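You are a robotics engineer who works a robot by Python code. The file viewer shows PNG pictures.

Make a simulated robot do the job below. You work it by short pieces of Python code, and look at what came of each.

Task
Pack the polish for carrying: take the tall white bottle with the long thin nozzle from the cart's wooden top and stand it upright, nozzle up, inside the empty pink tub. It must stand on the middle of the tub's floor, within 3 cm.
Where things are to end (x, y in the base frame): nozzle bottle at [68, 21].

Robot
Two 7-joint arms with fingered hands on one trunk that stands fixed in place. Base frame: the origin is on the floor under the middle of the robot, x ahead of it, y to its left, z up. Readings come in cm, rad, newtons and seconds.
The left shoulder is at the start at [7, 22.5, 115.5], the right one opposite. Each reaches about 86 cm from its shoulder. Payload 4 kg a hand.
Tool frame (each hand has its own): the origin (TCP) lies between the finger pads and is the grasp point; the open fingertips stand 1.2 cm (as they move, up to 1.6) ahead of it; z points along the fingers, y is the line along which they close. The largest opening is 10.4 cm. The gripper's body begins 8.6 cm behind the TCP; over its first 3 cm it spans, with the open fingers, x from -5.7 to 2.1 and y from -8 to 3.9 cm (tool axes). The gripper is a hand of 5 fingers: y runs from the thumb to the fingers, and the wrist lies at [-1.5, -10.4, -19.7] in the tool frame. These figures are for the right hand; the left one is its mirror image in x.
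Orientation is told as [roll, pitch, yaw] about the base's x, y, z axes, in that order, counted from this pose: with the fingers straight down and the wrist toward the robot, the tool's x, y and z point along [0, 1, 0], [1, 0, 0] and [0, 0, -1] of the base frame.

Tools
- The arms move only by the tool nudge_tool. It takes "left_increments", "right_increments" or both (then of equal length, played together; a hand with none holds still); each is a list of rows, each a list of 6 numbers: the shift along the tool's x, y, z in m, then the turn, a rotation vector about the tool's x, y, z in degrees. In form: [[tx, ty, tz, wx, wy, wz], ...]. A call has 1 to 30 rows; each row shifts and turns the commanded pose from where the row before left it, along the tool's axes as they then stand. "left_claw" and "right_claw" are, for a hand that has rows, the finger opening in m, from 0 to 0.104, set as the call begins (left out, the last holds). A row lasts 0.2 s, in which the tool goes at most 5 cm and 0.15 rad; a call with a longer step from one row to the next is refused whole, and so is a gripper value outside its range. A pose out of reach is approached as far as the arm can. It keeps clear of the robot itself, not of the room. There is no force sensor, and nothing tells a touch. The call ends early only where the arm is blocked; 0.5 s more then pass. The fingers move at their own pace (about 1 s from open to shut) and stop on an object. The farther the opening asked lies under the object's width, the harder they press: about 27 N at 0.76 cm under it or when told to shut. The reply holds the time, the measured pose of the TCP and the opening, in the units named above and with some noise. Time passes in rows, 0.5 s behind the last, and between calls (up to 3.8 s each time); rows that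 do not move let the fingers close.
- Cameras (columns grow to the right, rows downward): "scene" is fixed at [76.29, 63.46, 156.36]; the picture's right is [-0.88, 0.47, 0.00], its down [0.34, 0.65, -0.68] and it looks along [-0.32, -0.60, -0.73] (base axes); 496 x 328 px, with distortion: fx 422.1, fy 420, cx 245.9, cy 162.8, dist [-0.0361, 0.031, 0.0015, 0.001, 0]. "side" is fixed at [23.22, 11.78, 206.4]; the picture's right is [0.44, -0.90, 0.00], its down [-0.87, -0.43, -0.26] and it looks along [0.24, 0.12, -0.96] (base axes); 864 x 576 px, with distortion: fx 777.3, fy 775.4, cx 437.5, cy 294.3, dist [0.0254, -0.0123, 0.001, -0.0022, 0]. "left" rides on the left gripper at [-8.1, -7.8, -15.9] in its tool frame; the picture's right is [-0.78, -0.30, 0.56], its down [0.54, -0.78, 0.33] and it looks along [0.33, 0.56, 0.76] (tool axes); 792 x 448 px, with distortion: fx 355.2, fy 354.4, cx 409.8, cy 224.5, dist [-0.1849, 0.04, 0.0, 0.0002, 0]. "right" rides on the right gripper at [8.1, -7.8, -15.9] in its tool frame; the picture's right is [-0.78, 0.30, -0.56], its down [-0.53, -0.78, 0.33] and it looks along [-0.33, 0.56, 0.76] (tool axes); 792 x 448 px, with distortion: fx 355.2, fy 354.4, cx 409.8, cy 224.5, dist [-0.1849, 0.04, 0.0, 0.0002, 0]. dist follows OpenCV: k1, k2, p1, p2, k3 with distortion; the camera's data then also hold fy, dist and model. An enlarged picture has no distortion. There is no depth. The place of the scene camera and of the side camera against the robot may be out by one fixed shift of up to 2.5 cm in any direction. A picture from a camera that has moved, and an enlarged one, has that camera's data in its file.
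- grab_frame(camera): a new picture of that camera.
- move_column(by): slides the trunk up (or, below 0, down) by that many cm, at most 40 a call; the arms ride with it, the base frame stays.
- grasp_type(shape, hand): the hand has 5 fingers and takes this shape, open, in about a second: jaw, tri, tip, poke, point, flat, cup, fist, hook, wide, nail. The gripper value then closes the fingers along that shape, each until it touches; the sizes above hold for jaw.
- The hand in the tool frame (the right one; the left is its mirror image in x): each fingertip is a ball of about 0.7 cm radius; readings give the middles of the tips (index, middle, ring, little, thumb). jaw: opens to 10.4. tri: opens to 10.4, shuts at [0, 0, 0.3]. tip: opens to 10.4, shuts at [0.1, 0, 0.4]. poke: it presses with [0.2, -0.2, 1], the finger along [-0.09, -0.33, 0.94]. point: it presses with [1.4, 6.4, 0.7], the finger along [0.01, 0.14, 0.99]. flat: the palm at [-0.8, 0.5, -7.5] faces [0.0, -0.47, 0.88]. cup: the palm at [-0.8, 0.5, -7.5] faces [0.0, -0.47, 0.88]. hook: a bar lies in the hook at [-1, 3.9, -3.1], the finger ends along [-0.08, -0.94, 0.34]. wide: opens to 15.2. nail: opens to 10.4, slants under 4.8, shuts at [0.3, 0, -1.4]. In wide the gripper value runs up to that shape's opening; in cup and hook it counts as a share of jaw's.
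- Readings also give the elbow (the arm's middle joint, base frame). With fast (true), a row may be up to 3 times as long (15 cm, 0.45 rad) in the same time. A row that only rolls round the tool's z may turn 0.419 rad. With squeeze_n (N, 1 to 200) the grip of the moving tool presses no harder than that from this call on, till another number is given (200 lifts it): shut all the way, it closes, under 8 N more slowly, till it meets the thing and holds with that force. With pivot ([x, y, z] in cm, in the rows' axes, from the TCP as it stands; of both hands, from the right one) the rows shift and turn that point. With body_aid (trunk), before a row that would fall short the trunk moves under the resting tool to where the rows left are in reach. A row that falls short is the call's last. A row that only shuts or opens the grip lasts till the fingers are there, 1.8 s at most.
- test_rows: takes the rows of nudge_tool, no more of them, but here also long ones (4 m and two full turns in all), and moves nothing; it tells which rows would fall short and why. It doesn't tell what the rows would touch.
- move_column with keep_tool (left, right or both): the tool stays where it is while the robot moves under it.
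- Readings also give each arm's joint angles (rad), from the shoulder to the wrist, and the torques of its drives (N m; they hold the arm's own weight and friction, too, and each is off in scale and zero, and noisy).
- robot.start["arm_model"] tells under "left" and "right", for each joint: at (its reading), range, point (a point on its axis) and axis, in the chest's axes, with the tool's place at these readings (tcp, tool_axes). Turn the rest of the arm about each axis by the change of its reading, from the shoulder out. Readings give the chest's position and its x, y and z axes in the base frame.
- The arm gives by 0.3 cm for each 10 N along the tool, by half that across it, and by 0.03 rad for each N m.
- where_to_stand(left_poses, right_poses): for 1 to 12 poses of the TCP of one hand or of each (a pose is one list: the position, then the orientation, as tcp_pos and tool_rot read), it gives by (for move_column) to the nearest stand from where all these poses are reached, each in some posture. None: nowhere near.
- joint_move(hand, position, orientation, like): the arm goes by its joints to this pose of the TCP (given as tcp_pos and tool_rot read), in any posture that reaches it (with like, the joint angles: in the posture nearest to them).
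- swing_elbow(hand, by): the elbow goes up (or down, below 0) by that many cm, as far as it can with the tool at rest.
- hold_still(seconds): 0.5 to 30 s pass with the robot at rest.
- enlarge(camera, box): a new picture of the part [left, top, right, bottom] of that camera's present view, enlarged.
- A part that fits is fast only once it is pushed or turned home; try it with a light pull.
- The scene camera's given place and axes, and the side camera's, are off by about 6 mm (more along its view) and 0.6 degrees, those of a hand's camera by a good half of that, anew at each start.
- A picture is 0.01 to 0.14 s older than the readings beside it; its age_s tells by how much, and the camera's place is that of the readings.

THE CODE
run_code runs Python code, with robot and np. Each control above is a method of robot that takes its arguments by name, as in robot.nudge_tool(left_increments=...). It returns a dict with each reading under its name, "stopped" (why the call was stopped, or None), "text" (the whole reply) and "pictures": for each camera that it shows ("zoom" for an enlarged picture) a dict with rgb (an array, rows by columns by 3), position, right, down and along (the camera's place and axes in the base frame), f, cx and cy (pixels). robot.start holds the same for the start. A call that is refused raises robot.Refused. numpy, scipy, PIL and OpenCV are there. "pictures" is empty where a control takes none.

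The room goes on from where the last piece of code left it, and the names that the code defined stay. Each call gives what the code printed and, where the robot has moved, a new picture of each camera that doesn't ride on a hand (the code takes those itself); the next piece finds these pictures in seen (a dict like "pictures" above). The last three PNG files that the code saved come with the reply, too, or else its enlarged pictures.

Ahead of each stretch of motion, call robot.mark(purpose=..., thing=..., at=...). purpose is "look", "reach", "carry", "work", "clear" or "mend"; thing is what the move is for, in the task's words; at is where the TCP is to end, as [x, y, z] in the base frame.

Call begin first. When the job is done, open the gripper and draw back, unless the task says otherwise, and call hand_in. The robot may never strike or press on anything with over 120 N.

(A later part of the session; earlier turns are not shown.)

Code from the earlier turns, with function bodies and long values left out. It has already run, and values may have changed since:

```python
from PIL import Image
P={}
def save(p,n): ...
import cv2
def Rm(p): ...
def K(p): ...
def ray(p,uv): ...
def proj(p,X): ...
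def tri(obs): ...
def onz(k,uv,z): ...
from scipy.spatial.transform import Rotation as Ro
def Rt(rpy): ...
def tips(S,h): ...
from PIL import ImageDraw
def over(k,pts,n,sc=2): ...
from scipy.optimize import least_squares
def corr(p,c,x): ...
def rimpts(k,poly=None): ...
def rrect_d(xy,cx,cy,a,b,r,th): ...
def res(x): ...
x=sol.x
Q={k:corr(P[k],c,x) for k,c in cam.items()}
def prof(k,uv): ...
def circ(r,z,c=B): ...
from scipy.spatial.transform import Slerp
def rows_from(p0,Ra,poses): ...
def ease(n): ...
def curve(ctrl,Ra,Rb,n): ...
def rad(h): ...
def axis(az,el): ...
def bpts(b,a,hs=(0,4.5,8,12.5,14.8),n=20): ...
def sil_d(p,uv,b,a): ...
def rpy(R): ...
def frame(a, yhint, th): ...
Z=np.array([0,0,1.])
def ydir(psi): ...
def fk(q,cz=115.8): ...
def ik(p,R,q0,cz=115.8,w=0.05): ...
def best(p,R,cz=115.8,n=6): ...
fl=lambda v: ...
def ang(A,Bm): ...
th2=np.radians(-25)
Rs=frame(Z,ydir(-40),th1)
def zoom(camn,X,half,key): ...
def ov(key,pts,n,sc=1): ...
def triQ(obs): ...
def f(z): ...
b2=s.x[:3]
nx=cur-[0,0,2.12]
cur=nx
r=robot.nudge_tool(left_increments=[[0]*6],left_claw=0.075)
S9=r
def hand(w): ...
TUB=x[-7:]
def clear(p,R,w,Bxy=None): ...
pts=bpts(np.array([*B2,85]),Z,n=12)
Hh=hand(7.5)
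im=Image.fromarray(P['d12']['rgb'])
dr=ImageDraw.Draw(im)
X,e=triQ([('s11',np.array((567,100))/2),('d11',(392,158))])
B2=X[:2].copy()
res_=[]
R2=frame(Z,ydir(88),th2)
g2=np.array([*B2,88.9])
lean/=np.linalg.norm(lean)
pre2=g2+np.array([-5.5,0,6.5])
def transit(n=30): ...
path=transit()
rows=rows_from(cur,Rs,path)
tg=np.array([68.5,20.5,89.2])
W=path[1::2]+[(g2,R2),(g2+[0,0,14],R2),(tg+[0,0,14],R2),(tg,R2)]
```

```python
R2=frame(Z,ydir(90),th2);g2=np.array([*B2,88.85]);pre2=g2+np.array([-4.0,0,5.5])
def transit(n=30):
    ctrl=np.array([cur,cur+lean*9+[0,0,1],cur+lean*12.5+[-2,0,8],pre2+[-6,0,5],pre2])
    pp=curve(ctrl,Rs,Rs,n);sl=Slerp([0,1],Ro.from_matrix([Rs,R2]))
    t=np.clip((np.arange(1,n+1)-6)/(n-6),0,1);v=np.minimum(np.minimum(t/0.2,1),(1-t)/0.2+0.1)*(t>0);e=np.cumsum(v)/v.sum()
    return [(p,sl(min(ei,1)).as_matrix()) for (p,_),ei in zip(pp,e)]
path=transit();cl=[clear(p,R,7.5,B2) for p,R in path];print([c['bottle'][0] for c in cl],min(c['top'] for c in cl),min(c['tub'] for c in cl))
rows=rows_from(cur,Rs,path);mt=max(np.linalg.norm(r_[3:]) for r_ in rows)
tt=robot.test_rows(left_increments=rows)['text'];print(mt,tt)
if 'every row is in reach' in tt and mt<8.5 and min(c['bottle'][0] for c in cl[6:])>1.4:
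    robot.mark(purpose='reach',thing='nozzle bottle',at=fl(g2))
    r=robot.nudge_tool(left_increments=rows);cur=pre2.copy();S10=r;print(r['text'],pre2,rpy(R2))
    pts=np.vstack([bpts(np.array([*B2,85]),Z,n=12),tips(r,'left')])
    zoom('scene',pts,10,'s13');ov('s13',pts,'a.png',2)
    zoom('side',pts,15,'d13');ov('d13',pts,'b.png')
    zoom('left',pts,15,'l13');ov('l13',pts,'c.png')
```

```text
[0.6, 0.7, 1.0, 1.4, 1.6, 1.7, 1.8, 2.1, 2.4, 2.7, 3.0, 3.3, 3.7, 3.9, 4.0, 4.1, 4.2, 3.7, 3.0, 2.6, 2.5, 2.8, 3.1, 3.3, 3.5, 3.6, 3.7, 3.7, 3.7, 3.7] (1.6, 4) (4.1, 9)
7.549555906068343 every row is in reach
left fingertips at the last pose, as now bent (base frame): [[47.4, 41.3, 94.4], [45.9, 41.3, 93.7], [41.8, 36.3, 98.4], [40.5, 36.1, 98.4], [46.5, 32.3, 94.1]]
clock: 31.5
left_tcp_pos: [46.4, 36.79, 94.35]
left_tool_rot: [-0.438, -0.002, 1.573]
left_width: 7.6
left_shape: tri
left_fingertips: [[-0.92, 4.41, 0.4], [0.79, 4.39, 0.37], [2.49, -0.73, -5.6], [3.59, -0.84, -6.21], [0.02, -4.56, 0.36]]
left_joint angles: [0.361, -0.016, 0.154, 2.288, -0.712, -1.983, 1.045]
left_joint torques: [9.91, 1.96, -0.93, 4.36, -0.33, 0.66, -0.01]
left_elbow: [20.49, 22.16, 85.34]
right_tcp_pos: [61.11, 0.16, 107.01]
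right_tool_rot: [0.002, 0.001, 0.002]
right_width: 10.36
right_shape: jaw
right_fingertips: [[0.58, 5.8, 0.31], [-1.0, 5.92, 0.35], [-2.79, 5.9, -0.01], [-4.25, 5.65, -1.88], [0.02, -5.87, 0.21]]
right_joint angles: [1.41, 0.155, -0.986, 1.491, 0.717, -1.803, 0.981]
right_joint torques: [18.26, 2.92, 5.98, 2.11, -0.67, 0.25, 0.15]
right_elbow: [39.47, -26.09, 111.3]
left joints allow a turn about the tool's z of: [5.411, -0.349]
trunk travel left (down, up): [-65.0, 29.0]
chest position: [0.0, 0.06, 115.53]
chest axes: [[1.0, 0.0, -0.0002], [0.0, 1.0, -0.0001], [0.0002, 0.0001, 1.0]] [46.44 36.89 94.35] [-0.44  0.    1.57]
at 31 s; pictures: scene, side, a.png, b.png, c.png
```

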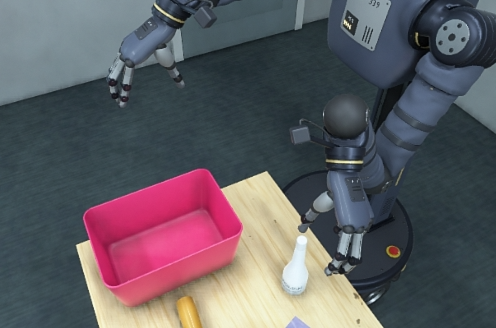

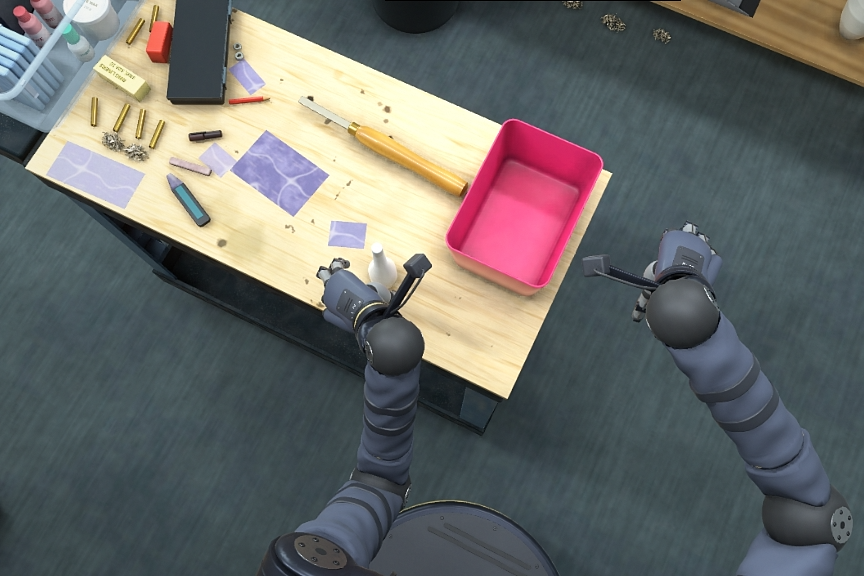

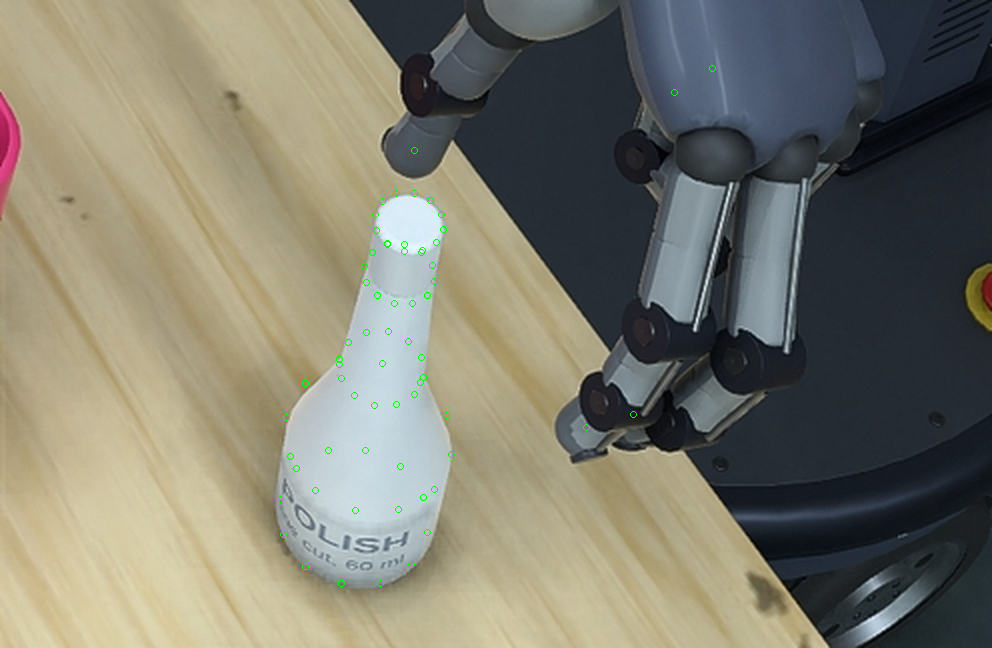

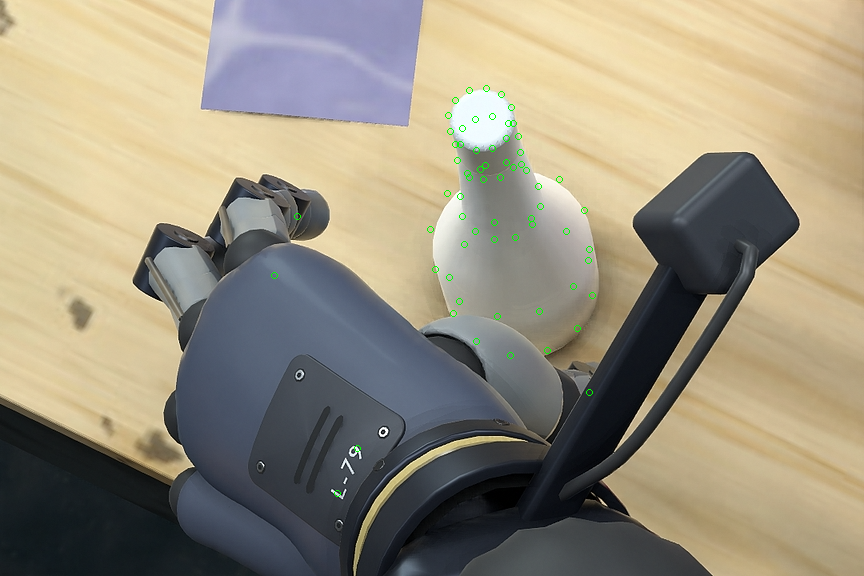

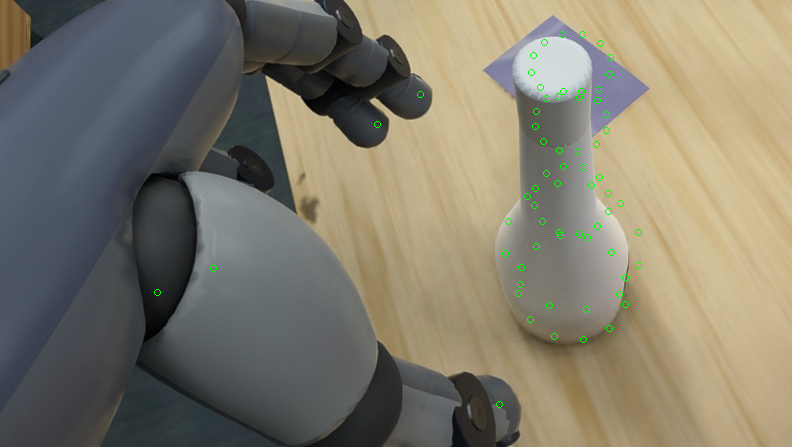

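```python
g2=np.array([B2[0]-0.05,B2[1]+0.1,88.85])
path=curve([cur,g2+[-1.2,0,2.8],g2],R2,R2,7);print([clear(p,R,7,B2)['bottle'] for p,R in path])
rows=rows_from(cur,R2,path);tt=robot.test_rows(left_increments=rows)['text'];print(tt)
assert 'every row is in reach' in tt
robot.mark(purpose='reach',thing='nozzle bottle',at=fl(g2))
r=robot.nudge_tool(left_increments=rows,left_claw=0.065);cur=g2.copy()
print(g2,r['left_tcp_pos'],r['left_tool_rot'],r['left_fingertips'],r['stopped'],r['left_joint torques'],r['left_joint angles'],r['left_elbow'])
if np.linalg.norm(np.array(r['left_tcp_pos'])-g2)<0.35:
    r=robot.nudge_tool(left_increments=[[0]*6]*4,left_claw=0.0);print(r['text'])
S11=r
pts=np.vstack([bpts(np.array([*B2,85]),Z,n=12),tips(r,'left')])
zoom('scene',pts,10,'s14');ov('s14',pts,'a.png',2)
zoom('side',pts,15,'d14');ov('d14',pts,'b.png')
zoom('left',pts,25,'l14');ov('l14',pts,'c.png')
```

```text
[(3.4, 4), (2.9, 4), (2.3, 0), (1.6, 0), (1.1, 0), (1.1, 0), (1.0, 17)]
every row is in reach
left fingertips at the last pose, as now bent (base frame): [[51.4, 41.3, 88.9], [49.8, 41.3, 88.1], [45.8, 36.2, 92.9], [44.5, 36.1, 92.9], [50.5, 32.3, 88.6]]
[50.39 36.99 88.85] [50.38, 36.92, 88.8] [-0.436, -0.003, 1.573] [[-0.82, 3.93, 0.43], [0.95, 3.88, 0.37], [2.48, -0.64, -5.55], [3.59, -0.84, -6.21], [-0.03, -4.04, 0.38]] None [9.48, 2.09, -0.17, 5.53, -0.4, 0.77, -0.02] [0.298, 0.017, 0.124, 2.107, -0.632, -1.826, 1.243] [18.5, 23.35, 84.33]
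clock: 36.0
left_tcp_pos: [50.39, 36.92, 88.78]
left_tool_rot: [-0.436, -0.003, 1.573]
left_width: 3.31
left_shape: tri
left_fingertips: [[-0.84, 2.21, 0.43], [0.78, 2.29, 0.4], [2.52, -0.62, -6.49], [3.72, -0.61, -7.03], [0.07, -2.73, 0.25]]
left_joint angles: [0.298, 0.017, 0.124, 2.107, -0.632, -1.826, 1.243]
left_joint torques: [10.05, 2.39, -0.56, 5.68, -0.47, 0.69, 0.0]
left_elbow: [18.5, 23.35, 84.33]
right_tcp_pos: [61.12, 0.15, 107.01]
right_tool_rot: [0.002, 0.001, 0.002]
right_width: 10.36
right_shape: jaw
right_fingertips: [[0.58, 5.8, 0.31], [-1.0, 5.92, 0.35], [-2.79, 5.9, -0.01], [-4.25, 5.65, -1.88], [0.02, -5.87, 0.21]]
right_joint angles: [1.412, 0.155, -0.986, 1.491, 0.717, -1.805, 0.981]
right_joint torques: [18.21, 2.63, 6.01, 2.14, -0.68, 0.27, 0.17]
right_elbow: [39.47, -26.09, 111.3]
left joints allow a turn about the tool's z of: [5.411, -0.698]
trunk travel left (down, up): [-65.0, 29.0]
chest position: [0.0, 0.06, 115.48]
chest axes: [[1.0, 0.0, -0.0002], [0.0, 1.0, -0.0001], [0.0002, 0.0001, 1.0]]
at 36 s; pictures: scene, side, a.png, b.png, c.png
```

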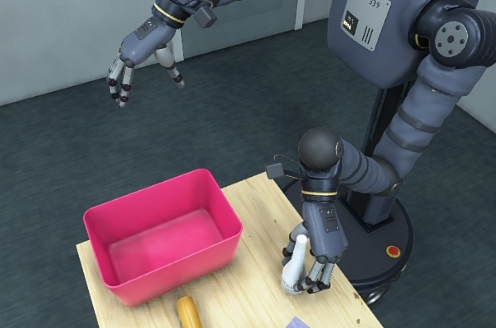

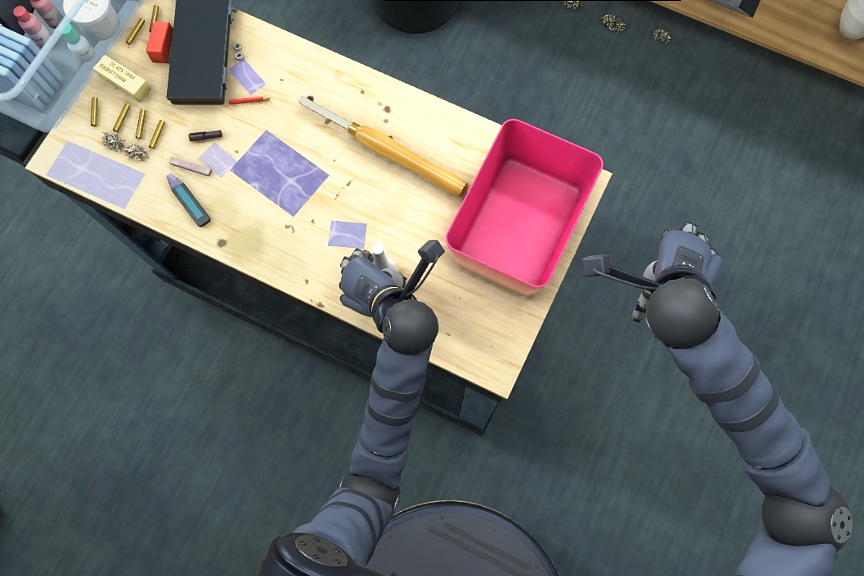

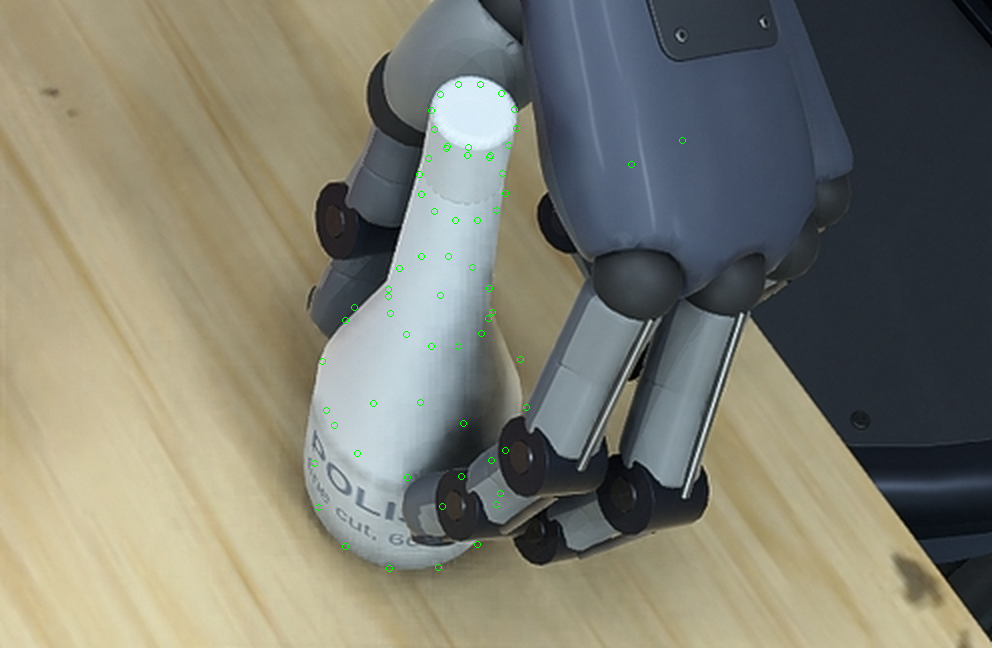

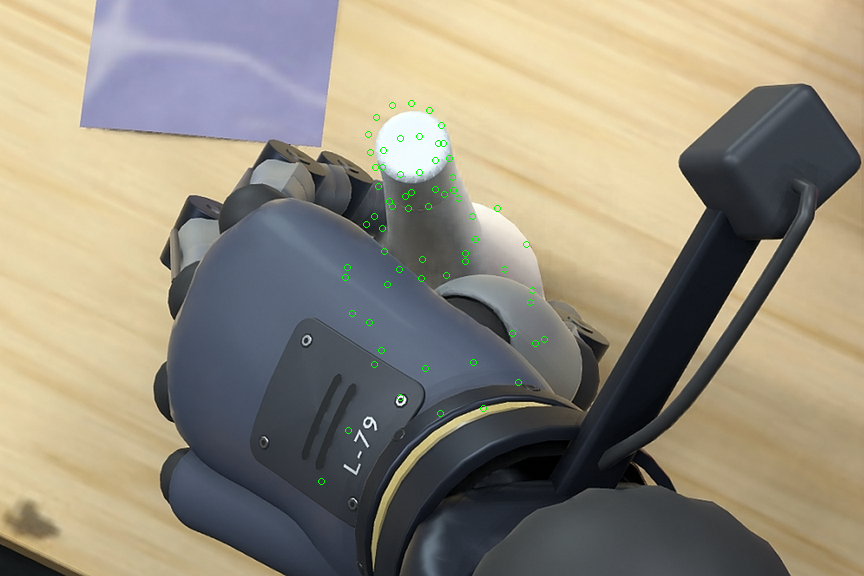

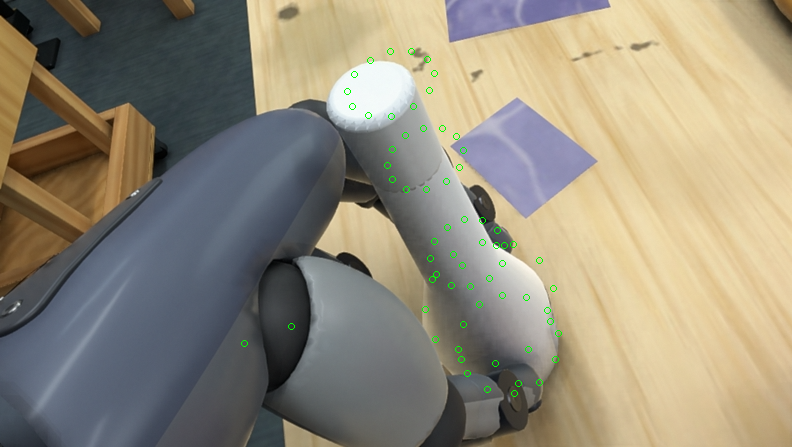

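```python
tg=np.array([68.5,20.45,89.2])
robot.mark(purpose='carry',thing='nozzle bottle',at=fl(tg))
nx=cur+[0,0,2.0]
r=robot.nudge_tool(left_increments=rows_from(cur,R2,curve([cur,nx],R2,R2,4)));cur=nx;S12=r
print(r['left_tcp_pos'],r['left_tool_rot'],r['left_width'],r['left_fingertips'],r['stopped'],r['left_joint angles'])
pts=np.vstack([bpts(np.array([*B2,87]),Z,n=12),tips(r,'left')])
zoom('scene',pts,10,'s15');ov('s15',pts,'a.png',2)
zoom('side',pts,15,'d15');ov('d15',pts,'b.png')
zoom('left',pts,25,'l15');ov('l15',pts,'c.png')
def spl(pts,n):
    from scipy.interpolate import BSpline
    pts=np.array(pts,float);k=2;m=len(pts);kn=np.r_[[0]*k,np.linspace(0,1,m-k+1),[1]*k]
    c=BSpline(kn,pts,k)(np.linspace(0,1,600));s=np.r_[0,np.cumsum(np.linalg.norm(np.diff(c,axis=0),axis=1))];s/=s[-1]
    return [np.array([np.interp(e,s,c[:,j]) for j in range(3)]) for e in ease(n)]
hov=np.array([tg[0],tg[1],100.0])
pp=spl([cur,[51,36.5,100],[54,33.5,103.5],[63,25,103.5],[tg[0],tg[1],103],hov],22)
def bclear(p):
    X=bpts(p-[0,0,3.8],Z,hs=(0,2,4.5,8,14.8),n=16);sd=rrect_d(X[:,:2],*TUB[:6]);zs=np.linspace(85,96.1,23)
    return np.hypot(np.maximum(np.abs(sd[:,None]+0.2+(96-zs[None])*0.11)-0.2,0),X[:,2:3]-zs[None]).min().round(1)
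print([(float(bclear(p)),clear(p,R2,4)['tub'][0]) for p in pp])
rowsL=rows_from(cur,R2,[(p,R2) for p in pp])
e_=np.diff(np.r_[0,ease(12)]);rowsR=[[-0.12*float(a),0,0,0,0,0] for a in e_]+[[0]*6]*10
print(robot.test_rows(left_increments=rowsL+[rows_from(hov,R2,[(tg,R2)])[0]],right_increments=rowsR+[[0]*6])['text'])
```

```text
[50.45, 37.09, 90.9] [-0.438, 0.0, 1.571] 3.14 [[-0.87, 2.38, 0.39], [0.78, 2.29, 0.4], [2.48, -0.39, -6.64], [3.72, -0.61, -7.03], [0.07, -2.73, 0.25]] None [0.346, 0.021, 0.12, 2.124, -0.646, -1.878, 1.204]
[(8.5, 7.9), (8.4, 7.9), (8.3, 7.7), (8.0, 7.4), (7.6, 7.1), (7.4, 6.7), (6.9, 6.6), (6.2, 6.8), (5.1, 6.6), (3.9, 6.2), (3.5, 6.2), (3.6, 6.4), (3.6, 6.0), (3.7, 5.9), (4.3, 6.1), (5.1, 6.5), (5.9, 6.9), (6.4, 6.9), (6.1, 6.6), (5.8, 5.9), (5.7, 5.5), (5.7, 5.4)]
every row is in reach
left fingertips at the last pose, as now bent (base frame): [[69.4, 22.7, 89.2], [67.9, 22.8, 88.5], [63.4, 20.0, 94.1], [62.1, 19.8, 94.0], [68.6, 17.6, 88.9]]
right fingertips at the last pose, as now bent (base frame): [[66.8, -11.2, 106.8], [66.9, -12.9, 106.7], [66.9, -14.6, 107.1], [66.7, -16.1, 109.0], [55.1, -11.8, 106.9]]
at 37 s; pictures: scene, side, a.png, b.png, c.png
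```

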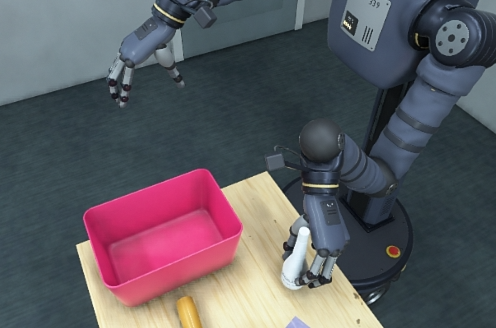

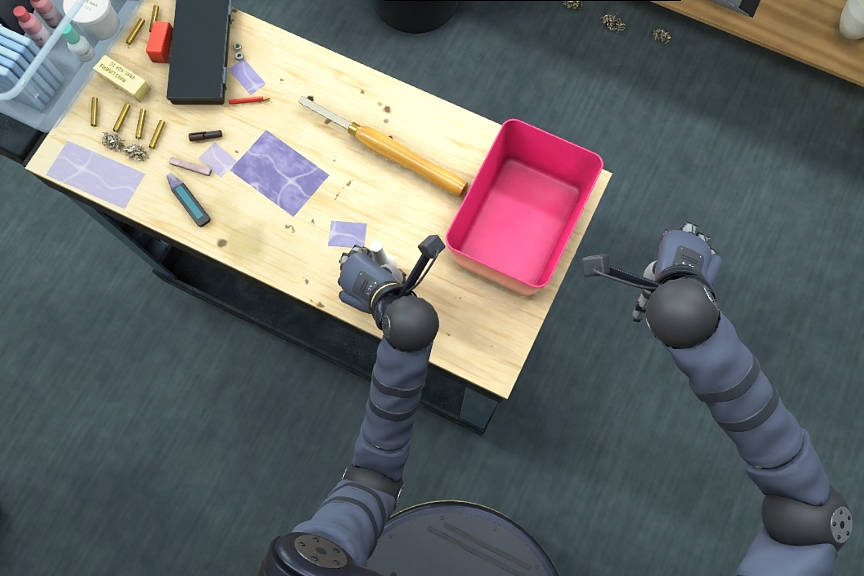

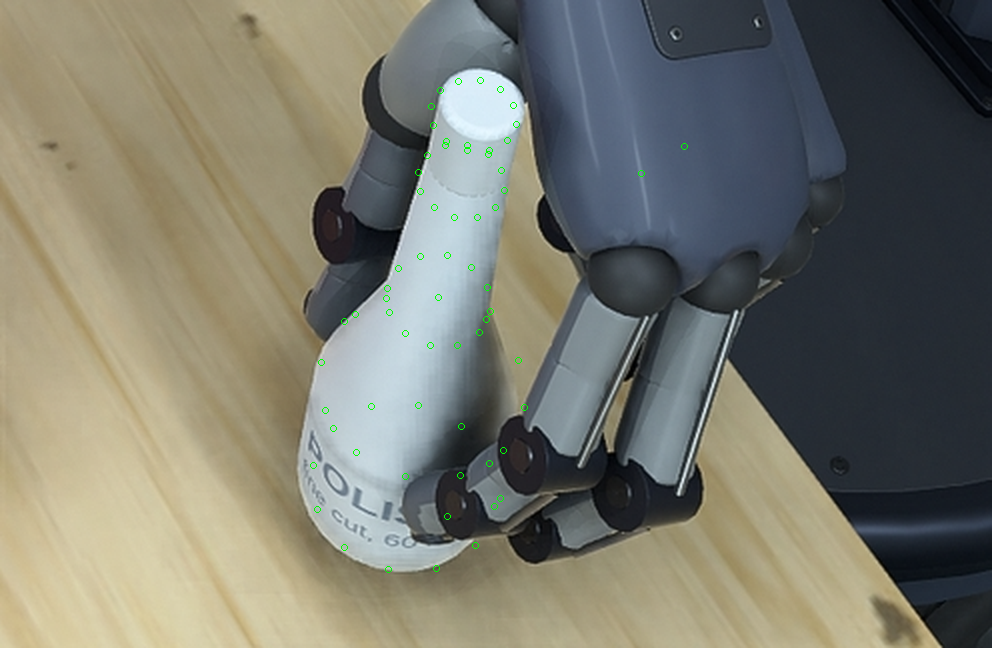

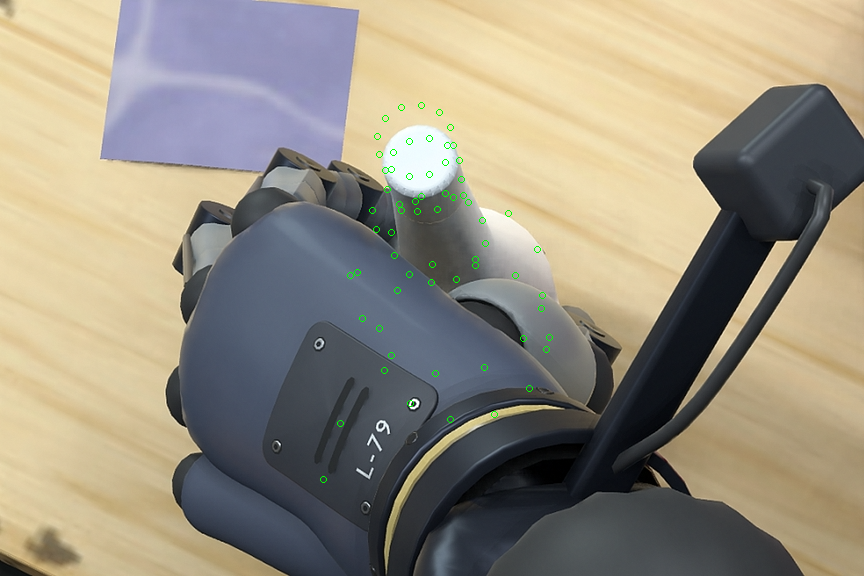

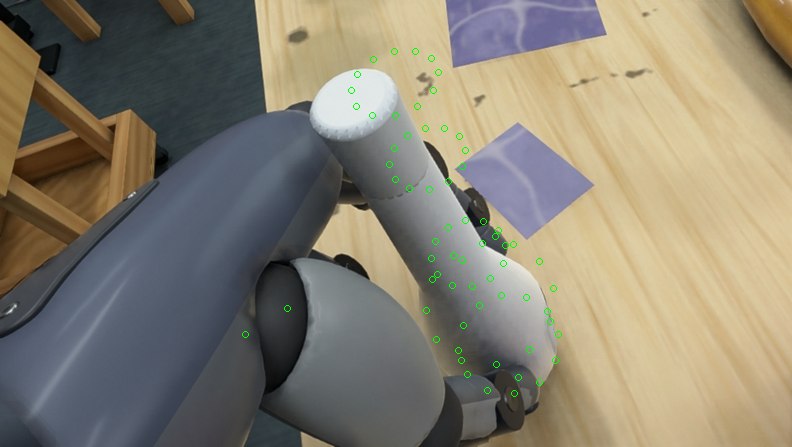

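```python
def capuv(p,box):
    im=p['rgb'].astype(float);g_=im.min(2);x0,y0,x1,y1=box;sub=g_[y0:y1,x0:x1];th=np.percentile(sub,97)-14
    n,lab,st_,cen=cv2.connectedComponentsWithStats(cv2.morphologyEx((sub>th).astype(np.uint8),cv2.MORPH_OPEN,np.ones((5,5),np.uint8)));i=1+st_[1:,4].argmax();return cen[i]+[x0,y0],st_[i,4]
c1=capuv(P['l15'],(290,50,420,160))
r=robot.hold_still(seconds=1.0);zoom('left',pts,25,'l16');c2=capuv(P['l16'],(290,50,420,160));print(c1,c2,r['left_width'])
if np.linalg.norm(c1[0]-c2[0])<3:
    robot.mark(purpose='carry',thing='nozzle bottle',at=fl(tg))
    r=robot.nudge_tool(left_increments=rowsL,right_increments=rowsR);S13=r;print(r['text'])
    if r['stopped'] is None: cur=hov.copy()
    T=np.array(r['left_tcp_pos'])
    pts=np.vstack([bpts(T+[0.05,-0.2,-3.8],Z,n=12),tips(r,'left')])
    zoom('scene',pts,10,'s17');ov('s17',pts,'a.png',2)
    zoom('side',pts,15,'d17');ov('d17',pts,'b.png')
    zoom('left',pts,25,'l17');ov('l17',pts,'c.png')
else: save(P['l16'],'c.png')
```

```text
(array([352.68,  97.04]), np.int32(3287)) (array([351.95,  98.53]), np.int32(3266)) 3.14
clock: 43.1
left_tcp_pos: [68.45, 20.32, 99.88]
left_tool_rot: [-0.437, -0.003, 1.573]
left_width: 3.15
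left_shape: tri
left_fingertips: [[-0.9, 2.37, 0.36], [0.87, 2.38, 0.39], [2.48, -0.39, -6.64], [3.72, -0.61, -7.03], [0.07, -2.73, 0.25]]
left_joint angles: [0.993, -0.061, -0.325, 1.304, -0.552, -1.998, 1.674]
left_joint torques: [18.27, -1.02, 1.09, 6.46, -0.74, 0.46, -0.06]
left_elbow: [35.58, 19.8, 99.1]
right_tcp_pos: [61.21, -11.8, 106.96]
right_tool_rot: [0.002, 0.001, 0.002]
right_width: 10.36
right_shape: jaw
right_fingertips: [[0.58, 5.8, 0.31], [-1.0, 5.92, 0.35], [-2.79, 5.9, -0.01], [-4.25, 5.65, -1.88], [0.02, -5.87, 0.21]]
right_joint angles: [1.379, 0.471, -0.942, 1.665, 0.852, -1.754, 0.885]
right_joint torques: [17.52, 3.0, 6.42, 1.58, -0.62, 0.33, 0.14]
right_elbow: [36.69, -35.82, 110.96]
left joints allow a turn about the tool's z of: [4.887, -0.524]
right joints allow a turn about the tool's z of: [2.094, -2.269]
trunk travel left (down, up): [-65.0, 29.0]
chest position: [0.02, 0.06, 115.46]
chest axes: [[1.0, 0.0, -0.0003], [0.0, 1.0, -0.0001], [0.0003, 0.0001, 1.0]]
at 43 s; pictures: scene, side, a.png, b.png, c.png
```

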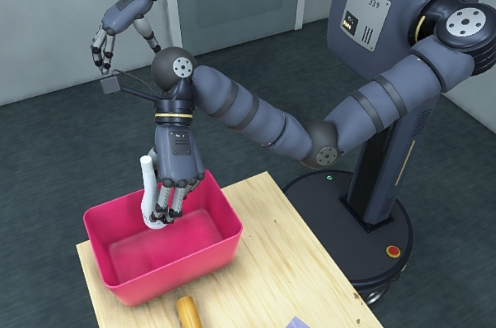

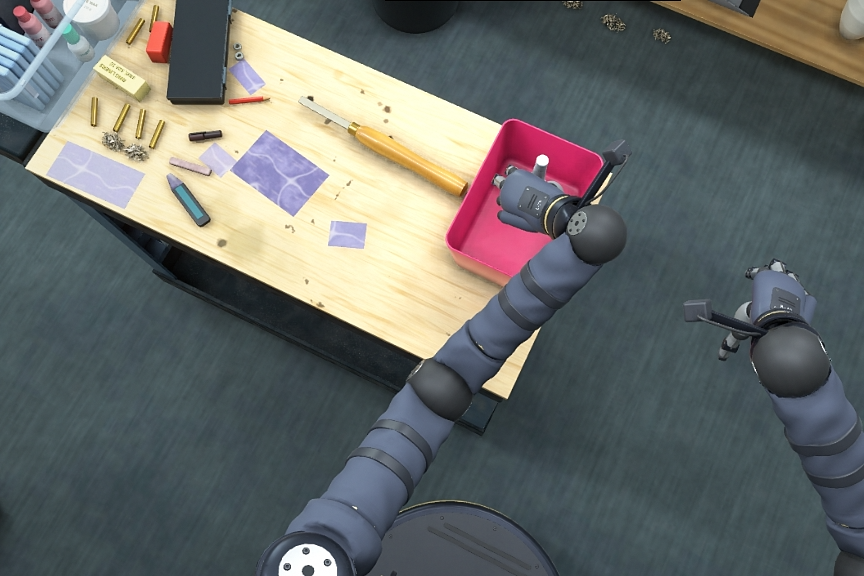

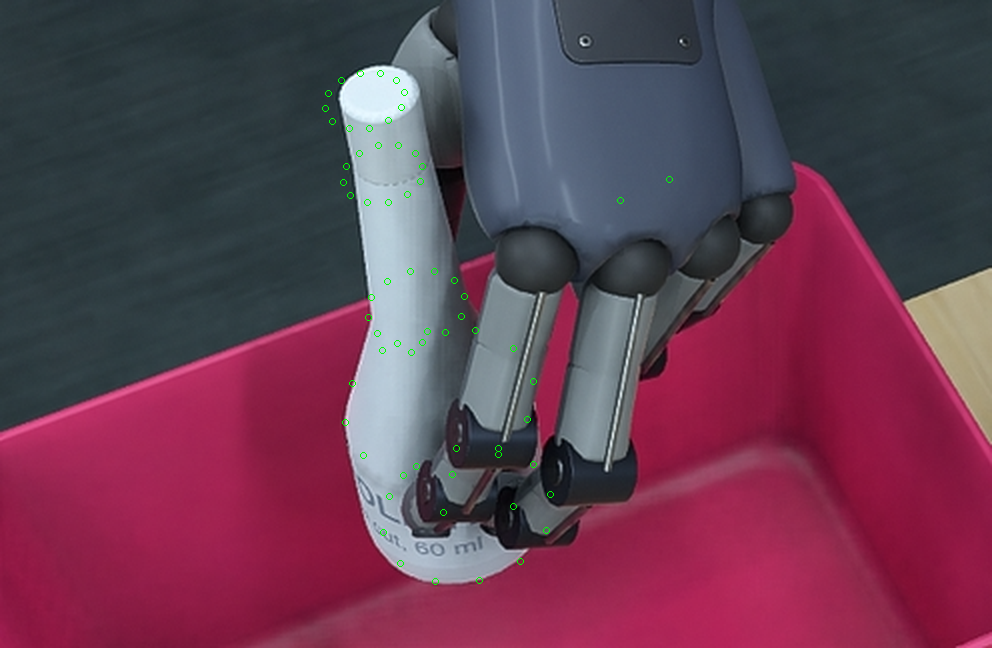

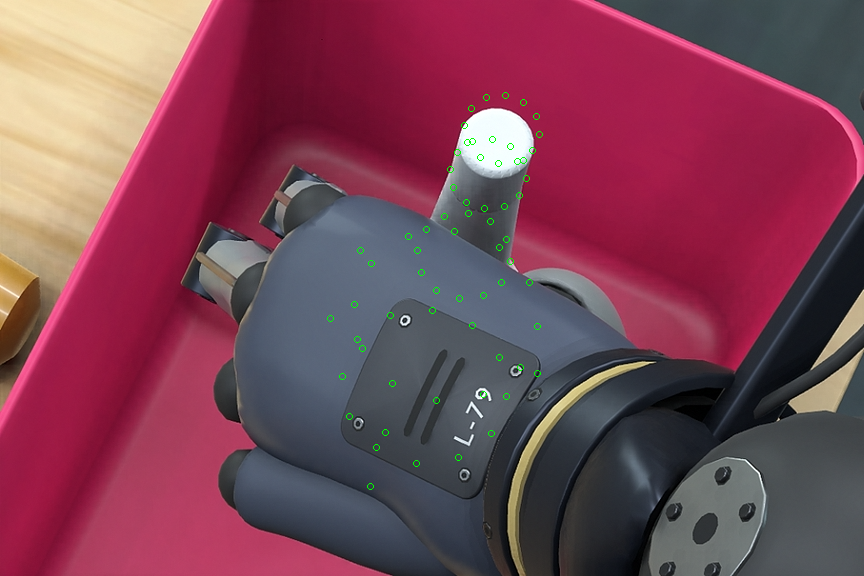

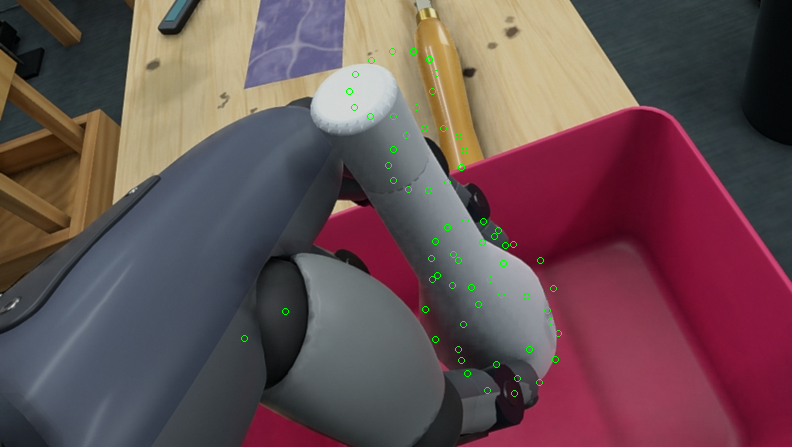

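```python
T13=np.array(S13['left_tcp_pos']);Rm13=Rt(S13['left_tool_rot'])
X,e=triQ([('s17',np.array((380,95))/2),('d17',(497,143))]);print('cap',X,e)
SIL3={'s17':np.array([(339,98),(355,185),(371,315),(346,415),(355,480),(370,540),(400,572),(450,584),(500,574),(525,552),(541,455),(421,97),(440,195),(380,65)])/2,
'd17':[(459,143),(497,107),(534,145),(433,218),(512,255),(523,200)]}
def f(z):
    a=np.array([z[3],z[4],1]);a/=np.linalg.norm(a)
    return [sil_d(Q[k],uv,z[:3],a)/0.08 for k,L in SIL3.items() for uv in L]+list((z[:3]+14.75*a-X)/0.05)+[((z[:3]+3.4*a)[1]-(T13[1]-0.15))/0.1]
s=least_squares(f,[68.5,20.2,96.1,-0.03,0.001],x_scale=[1,1,1,.1,.1]);print(s.x,np.degrees(s.x[3:]),s.fun)
b3=s.x[:3];a3=np.array([*s.x[3:],1]);a3/=np.linalg.norm(a3)
bt=Rm13.T@(b3-T13);at=Rm13.T@a3;print(bt,at)
# floor corners seen before
print(triQ([('zt',(375,157)),('zrt',(291,140))]),triQ([('zt',(567,243)),('zst',(148,178)),('zlt',(357,90))]))
pts=bpts(b3,a3,n=12);ov('s17',pts,'a.png',2);ov('l17',pts,'b.png')
v=np.cross(a3,Z);Rc=Ro.from_rotvec(v/np.linalg.norm(v)*np.arcsin(np.linalg.norm(v))).as_matrix();R3=Rc@R2
for dx,dy in((0.3,-0.4),(0.5,-0.5),(0.5,-0.7),(0.7,-0.6)):
    p=np.array([68.1+dx,20.85+dy,85.25])-R3@bt;print(p,[clear(p+[0,0,dz],R3,6)['tub'] for dz in(0,2,4,6)])
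```

```text
cap [ 68.16  20.09 110.85] 0.01
[68.68 20.11 96.1  -0.04 -0.  ] [-2.01 -0.15] [ 0.09 -0.06 -0.93 -0.99  0.49  0.3  -0.13 -0.13  0.46 -0.66 -0.55  0.07 -0.52  0.18 -0.27  0.23 -0.23 -0.81 -0.63  0.47 -0.06 -0.29 -0.11 -0.67]
[ 1.39 -0.22  3.52] [-0.39  0.   -0.92]
(array([77.58, 26.83, 86.11]), 0.03) (array([77.54, 14.31, 85.98]), 0.09)
[68.31 20.68 89.03] [(1.5, 9), (1.7, 9), (1.9, 9), (2.5, 9)]
[68.51 20.58 89.03] [(1.6, 9), (1.8, 9), (2.0, 9), (2.6, 9)]
[68.51 20.38 89.03] [(1.8, 9), (2.0, 9), (2.2, 9), (2.7, 1)]
[68.71 20.48 89.03] [(1.7, 9), (1.9, 9), (2.1, 9), (2.7, 9)]
at 43 s; pictures: a.png, b.png
```

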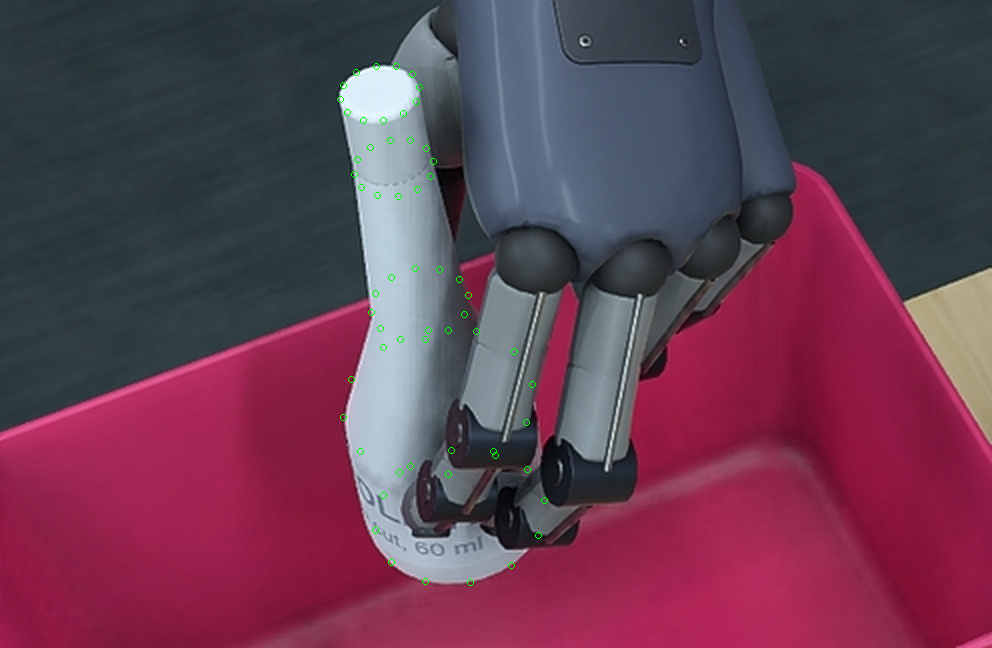

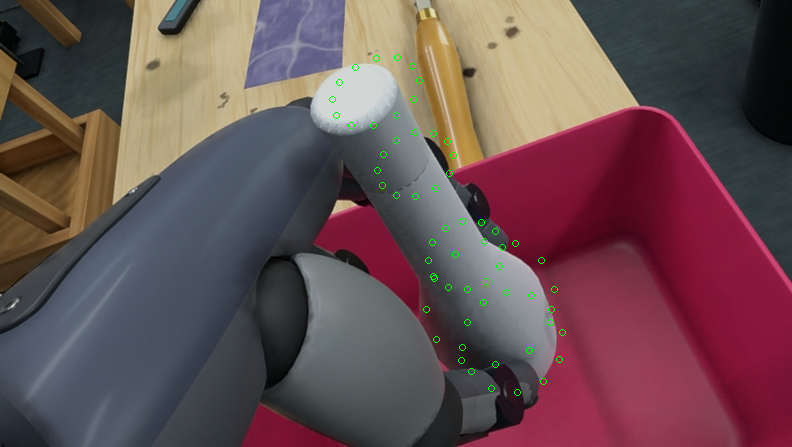

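```python
tg=np.array([68.45,20.35,85.25])-R3@bt
sl=Slerp([0,1],Ro.from_matrix([R2,R3]));ee=ease(12)
path=[(cur+(tg-cur)*[min(1,2*e),min(1,2*e),e],sl(min(1,2*e)).as_matrix()) for e in ee]
rows=rows_from(cur,R2,path);tt=robot.test_rows(left_increments=rows)['text'];print(tt)
assert 'every row is in reach' in tt
robot.mark(purpose='carry',thing='nozzle bottle',at=fl(tg))
r=robot.nudge_tool(left_increments=rows);cur=tg.copy();S14=r;print(tg,rpy(R3));print(r['text'])
T=np.array(r['left_tcp_pos']);Rm=Rt(r['left_tool_rot']);b4=T+Rm@bt;a4=Rm@at;print(b4,a4)
pts=np.vstack([bpts(b4,a4,n=12),tips(r,'left')])
zoom('scene',pts,30,'s18');ov('s18',pts,'a.png',2)
zoom('side',pts,45,'d18');ov('d18',pts,'b.png')
P['l18']=robot.grab_frame(camera='left')['pictures']['left']
pts17=np.vstack([bpts(T+[0.05,-0.2,-3.8],Z,n=12),tips(r,'left')]);zoom('left',pts17,25,'zl18');save(P['zl18'],'c.png')
```

```text
every row is in reach
left fingertips at the last pose, as now bent (base frame): [[69.3, 22.8, 89.0], [67.6, 22.9, 88.3], [63.4, 20.1, 94.1], [62.2, 19.9, 94.0], [68.4, 17.7, 88.8]]
[68.36 20.58 89.03] [-0.4   0.    1.57]
clock: 45.7
left_tcp_pos: [68.34, 20.58, 89.25]
left_tool_rot: [-0.41, 0.0, 1.575]
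left_width: 3.14
left_shape: tri
left_fingertips: [[-0.9, 2.37, 0.36], [0.87, 2.38, 0.39], [2.48, -0.39, -6.64], [3.72, -0.61, -7.03], [0.07, -2.73, 0.25]]
left_joint angles: [0.829, -0.028, -0.372, 1.248, -0.501, -1.852, 1.82]
left_joint torques: [15.21, -0.71, 1.4, 4.79, -0.13, 0.14, -0.1]
left_elbow: [32.68, 21.06, 94.62]
right_tcp_pos: [61.09, -11.67, 107.05]
right_tool_rot: [0.002, 0.001, 0.002]
right_width: 10.36
right_shape: jaw
right_fingertips: [[0.58, 5.8, 0.31], [-1.0, 5.92, 0.35], [-2.79, 5.9, -0.01], [-4.25, 5.65, -1.88], [0.02, -5.87, 0.21]]
right_joint angles: [1.377, 0.473, -0.944, 1.667, 0.85, -1.752, 0.885]
right_joint torques: [16.98, 3.72, 6.28, 1.74, -0.61, 0.35, 0.17]
right_elbow: [36.69, -35.82, 110.96]
left joints allow a turn about the tool's z of: [4.887, -1.396]
trunk travel left (down, up): [-65.0, 29.0]
chest position: [0.01, -0.09, 115.47]
chest axes: [[1.0, 0.0, 0.0003], [0.0, 1.0, 0.0002], [-0.0003, -0.0002, 1.0]]
[68.47 20.36 85.47] [-0.01  0.    1.  ]
Traceback (most recent call last):
  File "code31", line 11, in <module>
    zoom('scene',pts,30,'s18');ov('s18',pts,'a.png',2)
    ~~~~^^^^^^^^^^^^^^^^^^^^^^
  File "code21", line 11, in zoom
    uv=proj(base,X);H,W=base['rgb'].shape[:2]
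  File "code3", line 11, in proj
    X=np.atleast_2d(X).astype(float); c=(X-p['position'])@Rm(p).T
                                                          ~~^^^
TypeError: 'numpy.ndarray' object is not callable
at 46 s; pictures: scene, side
```

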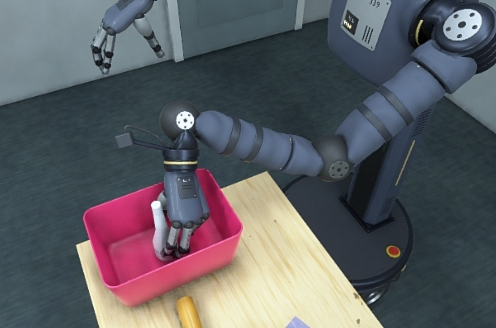

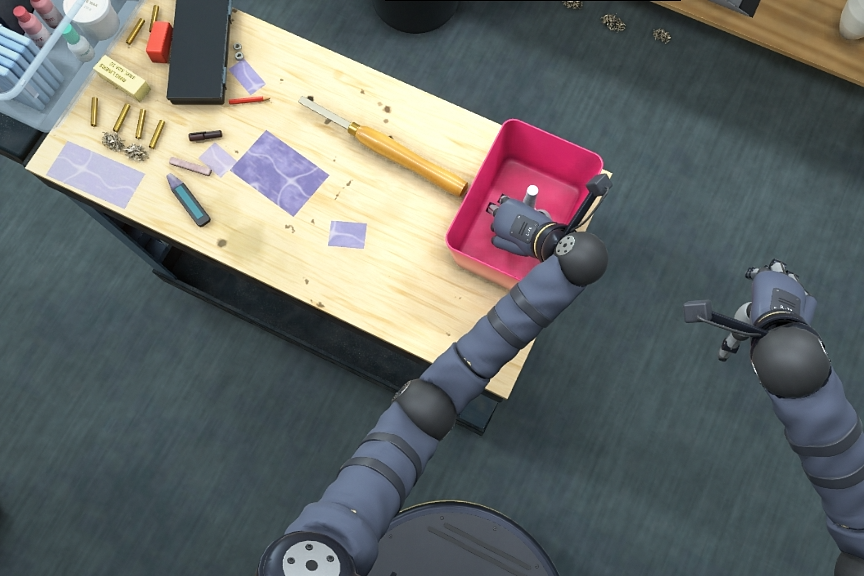

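```python
def Rm(p): return np.array([p['right'],p['down'],p['along']],float)
pts=np.vstack([bpts(b4,a4,n=12),tips(S14,'left')])
zoom('scene',pts,12,'s18');ov('s18',pts,'a.png',2)
zoom('side',pts,35,'d18');ov('d18',pts,'b.png')
zoom('left',pts,60,'zl18');save(P['zl18'],'c.png')
print(proj(Q['s18'],b4+14.75*a4)*2,proj(Q['d18'],b4+14.75*a4))
```

```text
[[374.48 123.3 ]] [[475.27 185.44]]
at 46 s; pictures: a.png, b.png, c.png
```

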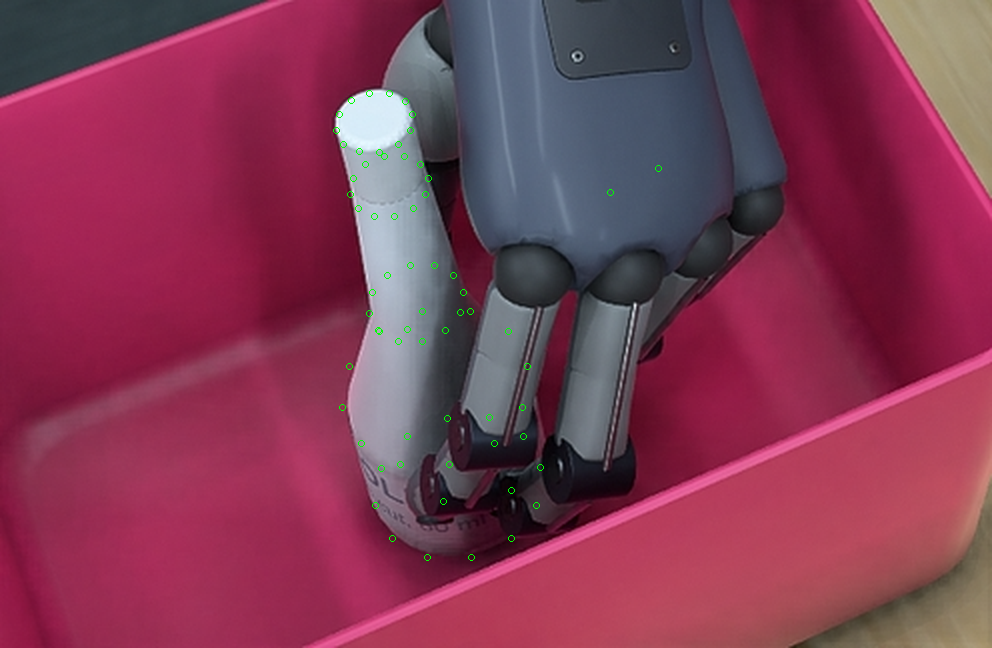

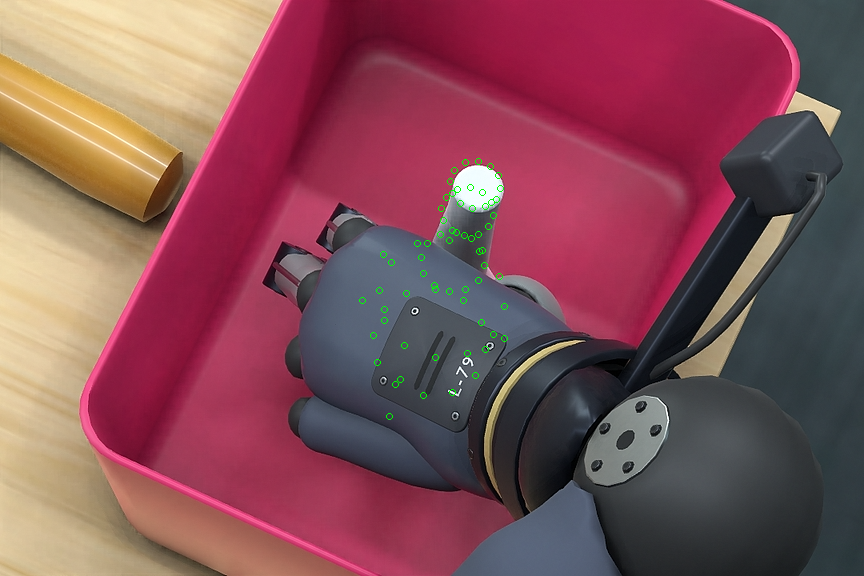

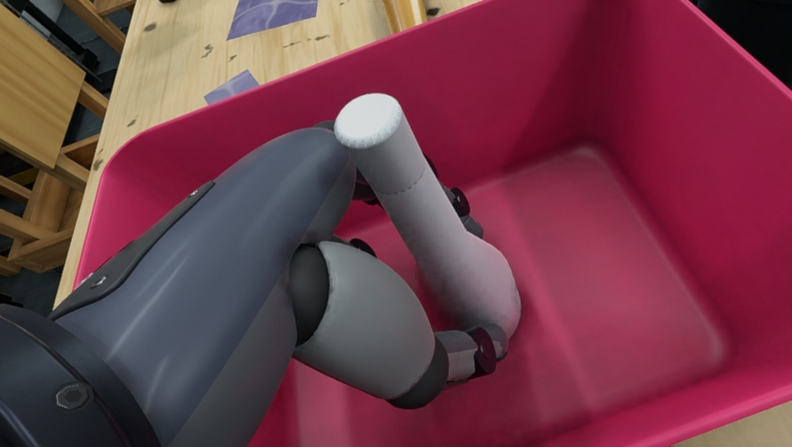

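```python
B3=b4[:2]
out1=cur+np.array([-3.0,0.3,13.5])
path=curve([cur,cur+[-0.9,0,4],cur+[-1.3,0,9],out1],R3,R3,12)
cl=[clear(p,R3,6.2,B3) for p,R in path];print([(c['bottle'][0],c['tub'][0]) for c in cl])
out2=np.array([54,30,108.]);R4=frame(Z,ydir(65),np.radians(-28))
path2=curve([out1,out1+[-4,2,4],out2],R3,R4,10);print([(clear(p,R,10.4,B3)['bottle'][0],clear(p,R,10.4,B3)['tub'][0]) for p,R in path2])
rows=rows_from(cur,R3,path);rows2=rows_from(out1,R3,path2)
tt=robot.test_rows(left_increments=rows+rows2)['text'];print(tt)
assert 'every row is in reach' in tt
robot.mark(purpose='clear',thing='nozzle bottle',at=fl(out2))
r=robot.nudge_tool(left_increments=[[0]*6],left_claw=0.062);print(r['left_tcp_pos'],r['left_width'],r['left_fingertips'])
zoom('scene',pts,12,'s19');ov('s19',pts,'a.png',2)
zoom('side',pts,35,'d19');ov('d19',pts,'b.png')
```

```text
[(0.6, 1.6), (0.6, 1.7), (0.9, 1.8), (1.4, 1.9), (1.8, 2.1), (2.0, 2.7), (2.2, 3.3), (2.3, 4.2), (2.6, 5.1), (3.0, 5.8), (3.4, 6.3), (3.6, 6.5)]
[(5.2, 5.6), (5.8, 6.1), (6.8, 6.9), (8.4, 7.8), (10.3, 8.8), (12.4, 9.7), (14.4, 10.4), (16.1, 11.0), (17.2, 11.5), (17.5, 11.7)]
every row is in reach
left fingertips at the last pose, as now bent (base frame): [[55.8, 31.6, 108.1], [54.4, 32.3, 107.2], [49.0, 31.8, 112.7], [47.8, 32.1, 112.5], [52.9, 27.3, 107.7]]
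[68.28, 20.56, 89.05] 6.35 [[-0.92, 3.85, 0.39], [0.97, 3.81, 0.39], [2.51, -0.6, -5.8], [3.62, -0.78, -6.27], [0.0, -3.93, 0.28]]
at 47 s; pictures: scene, side, a.png, b.png
```

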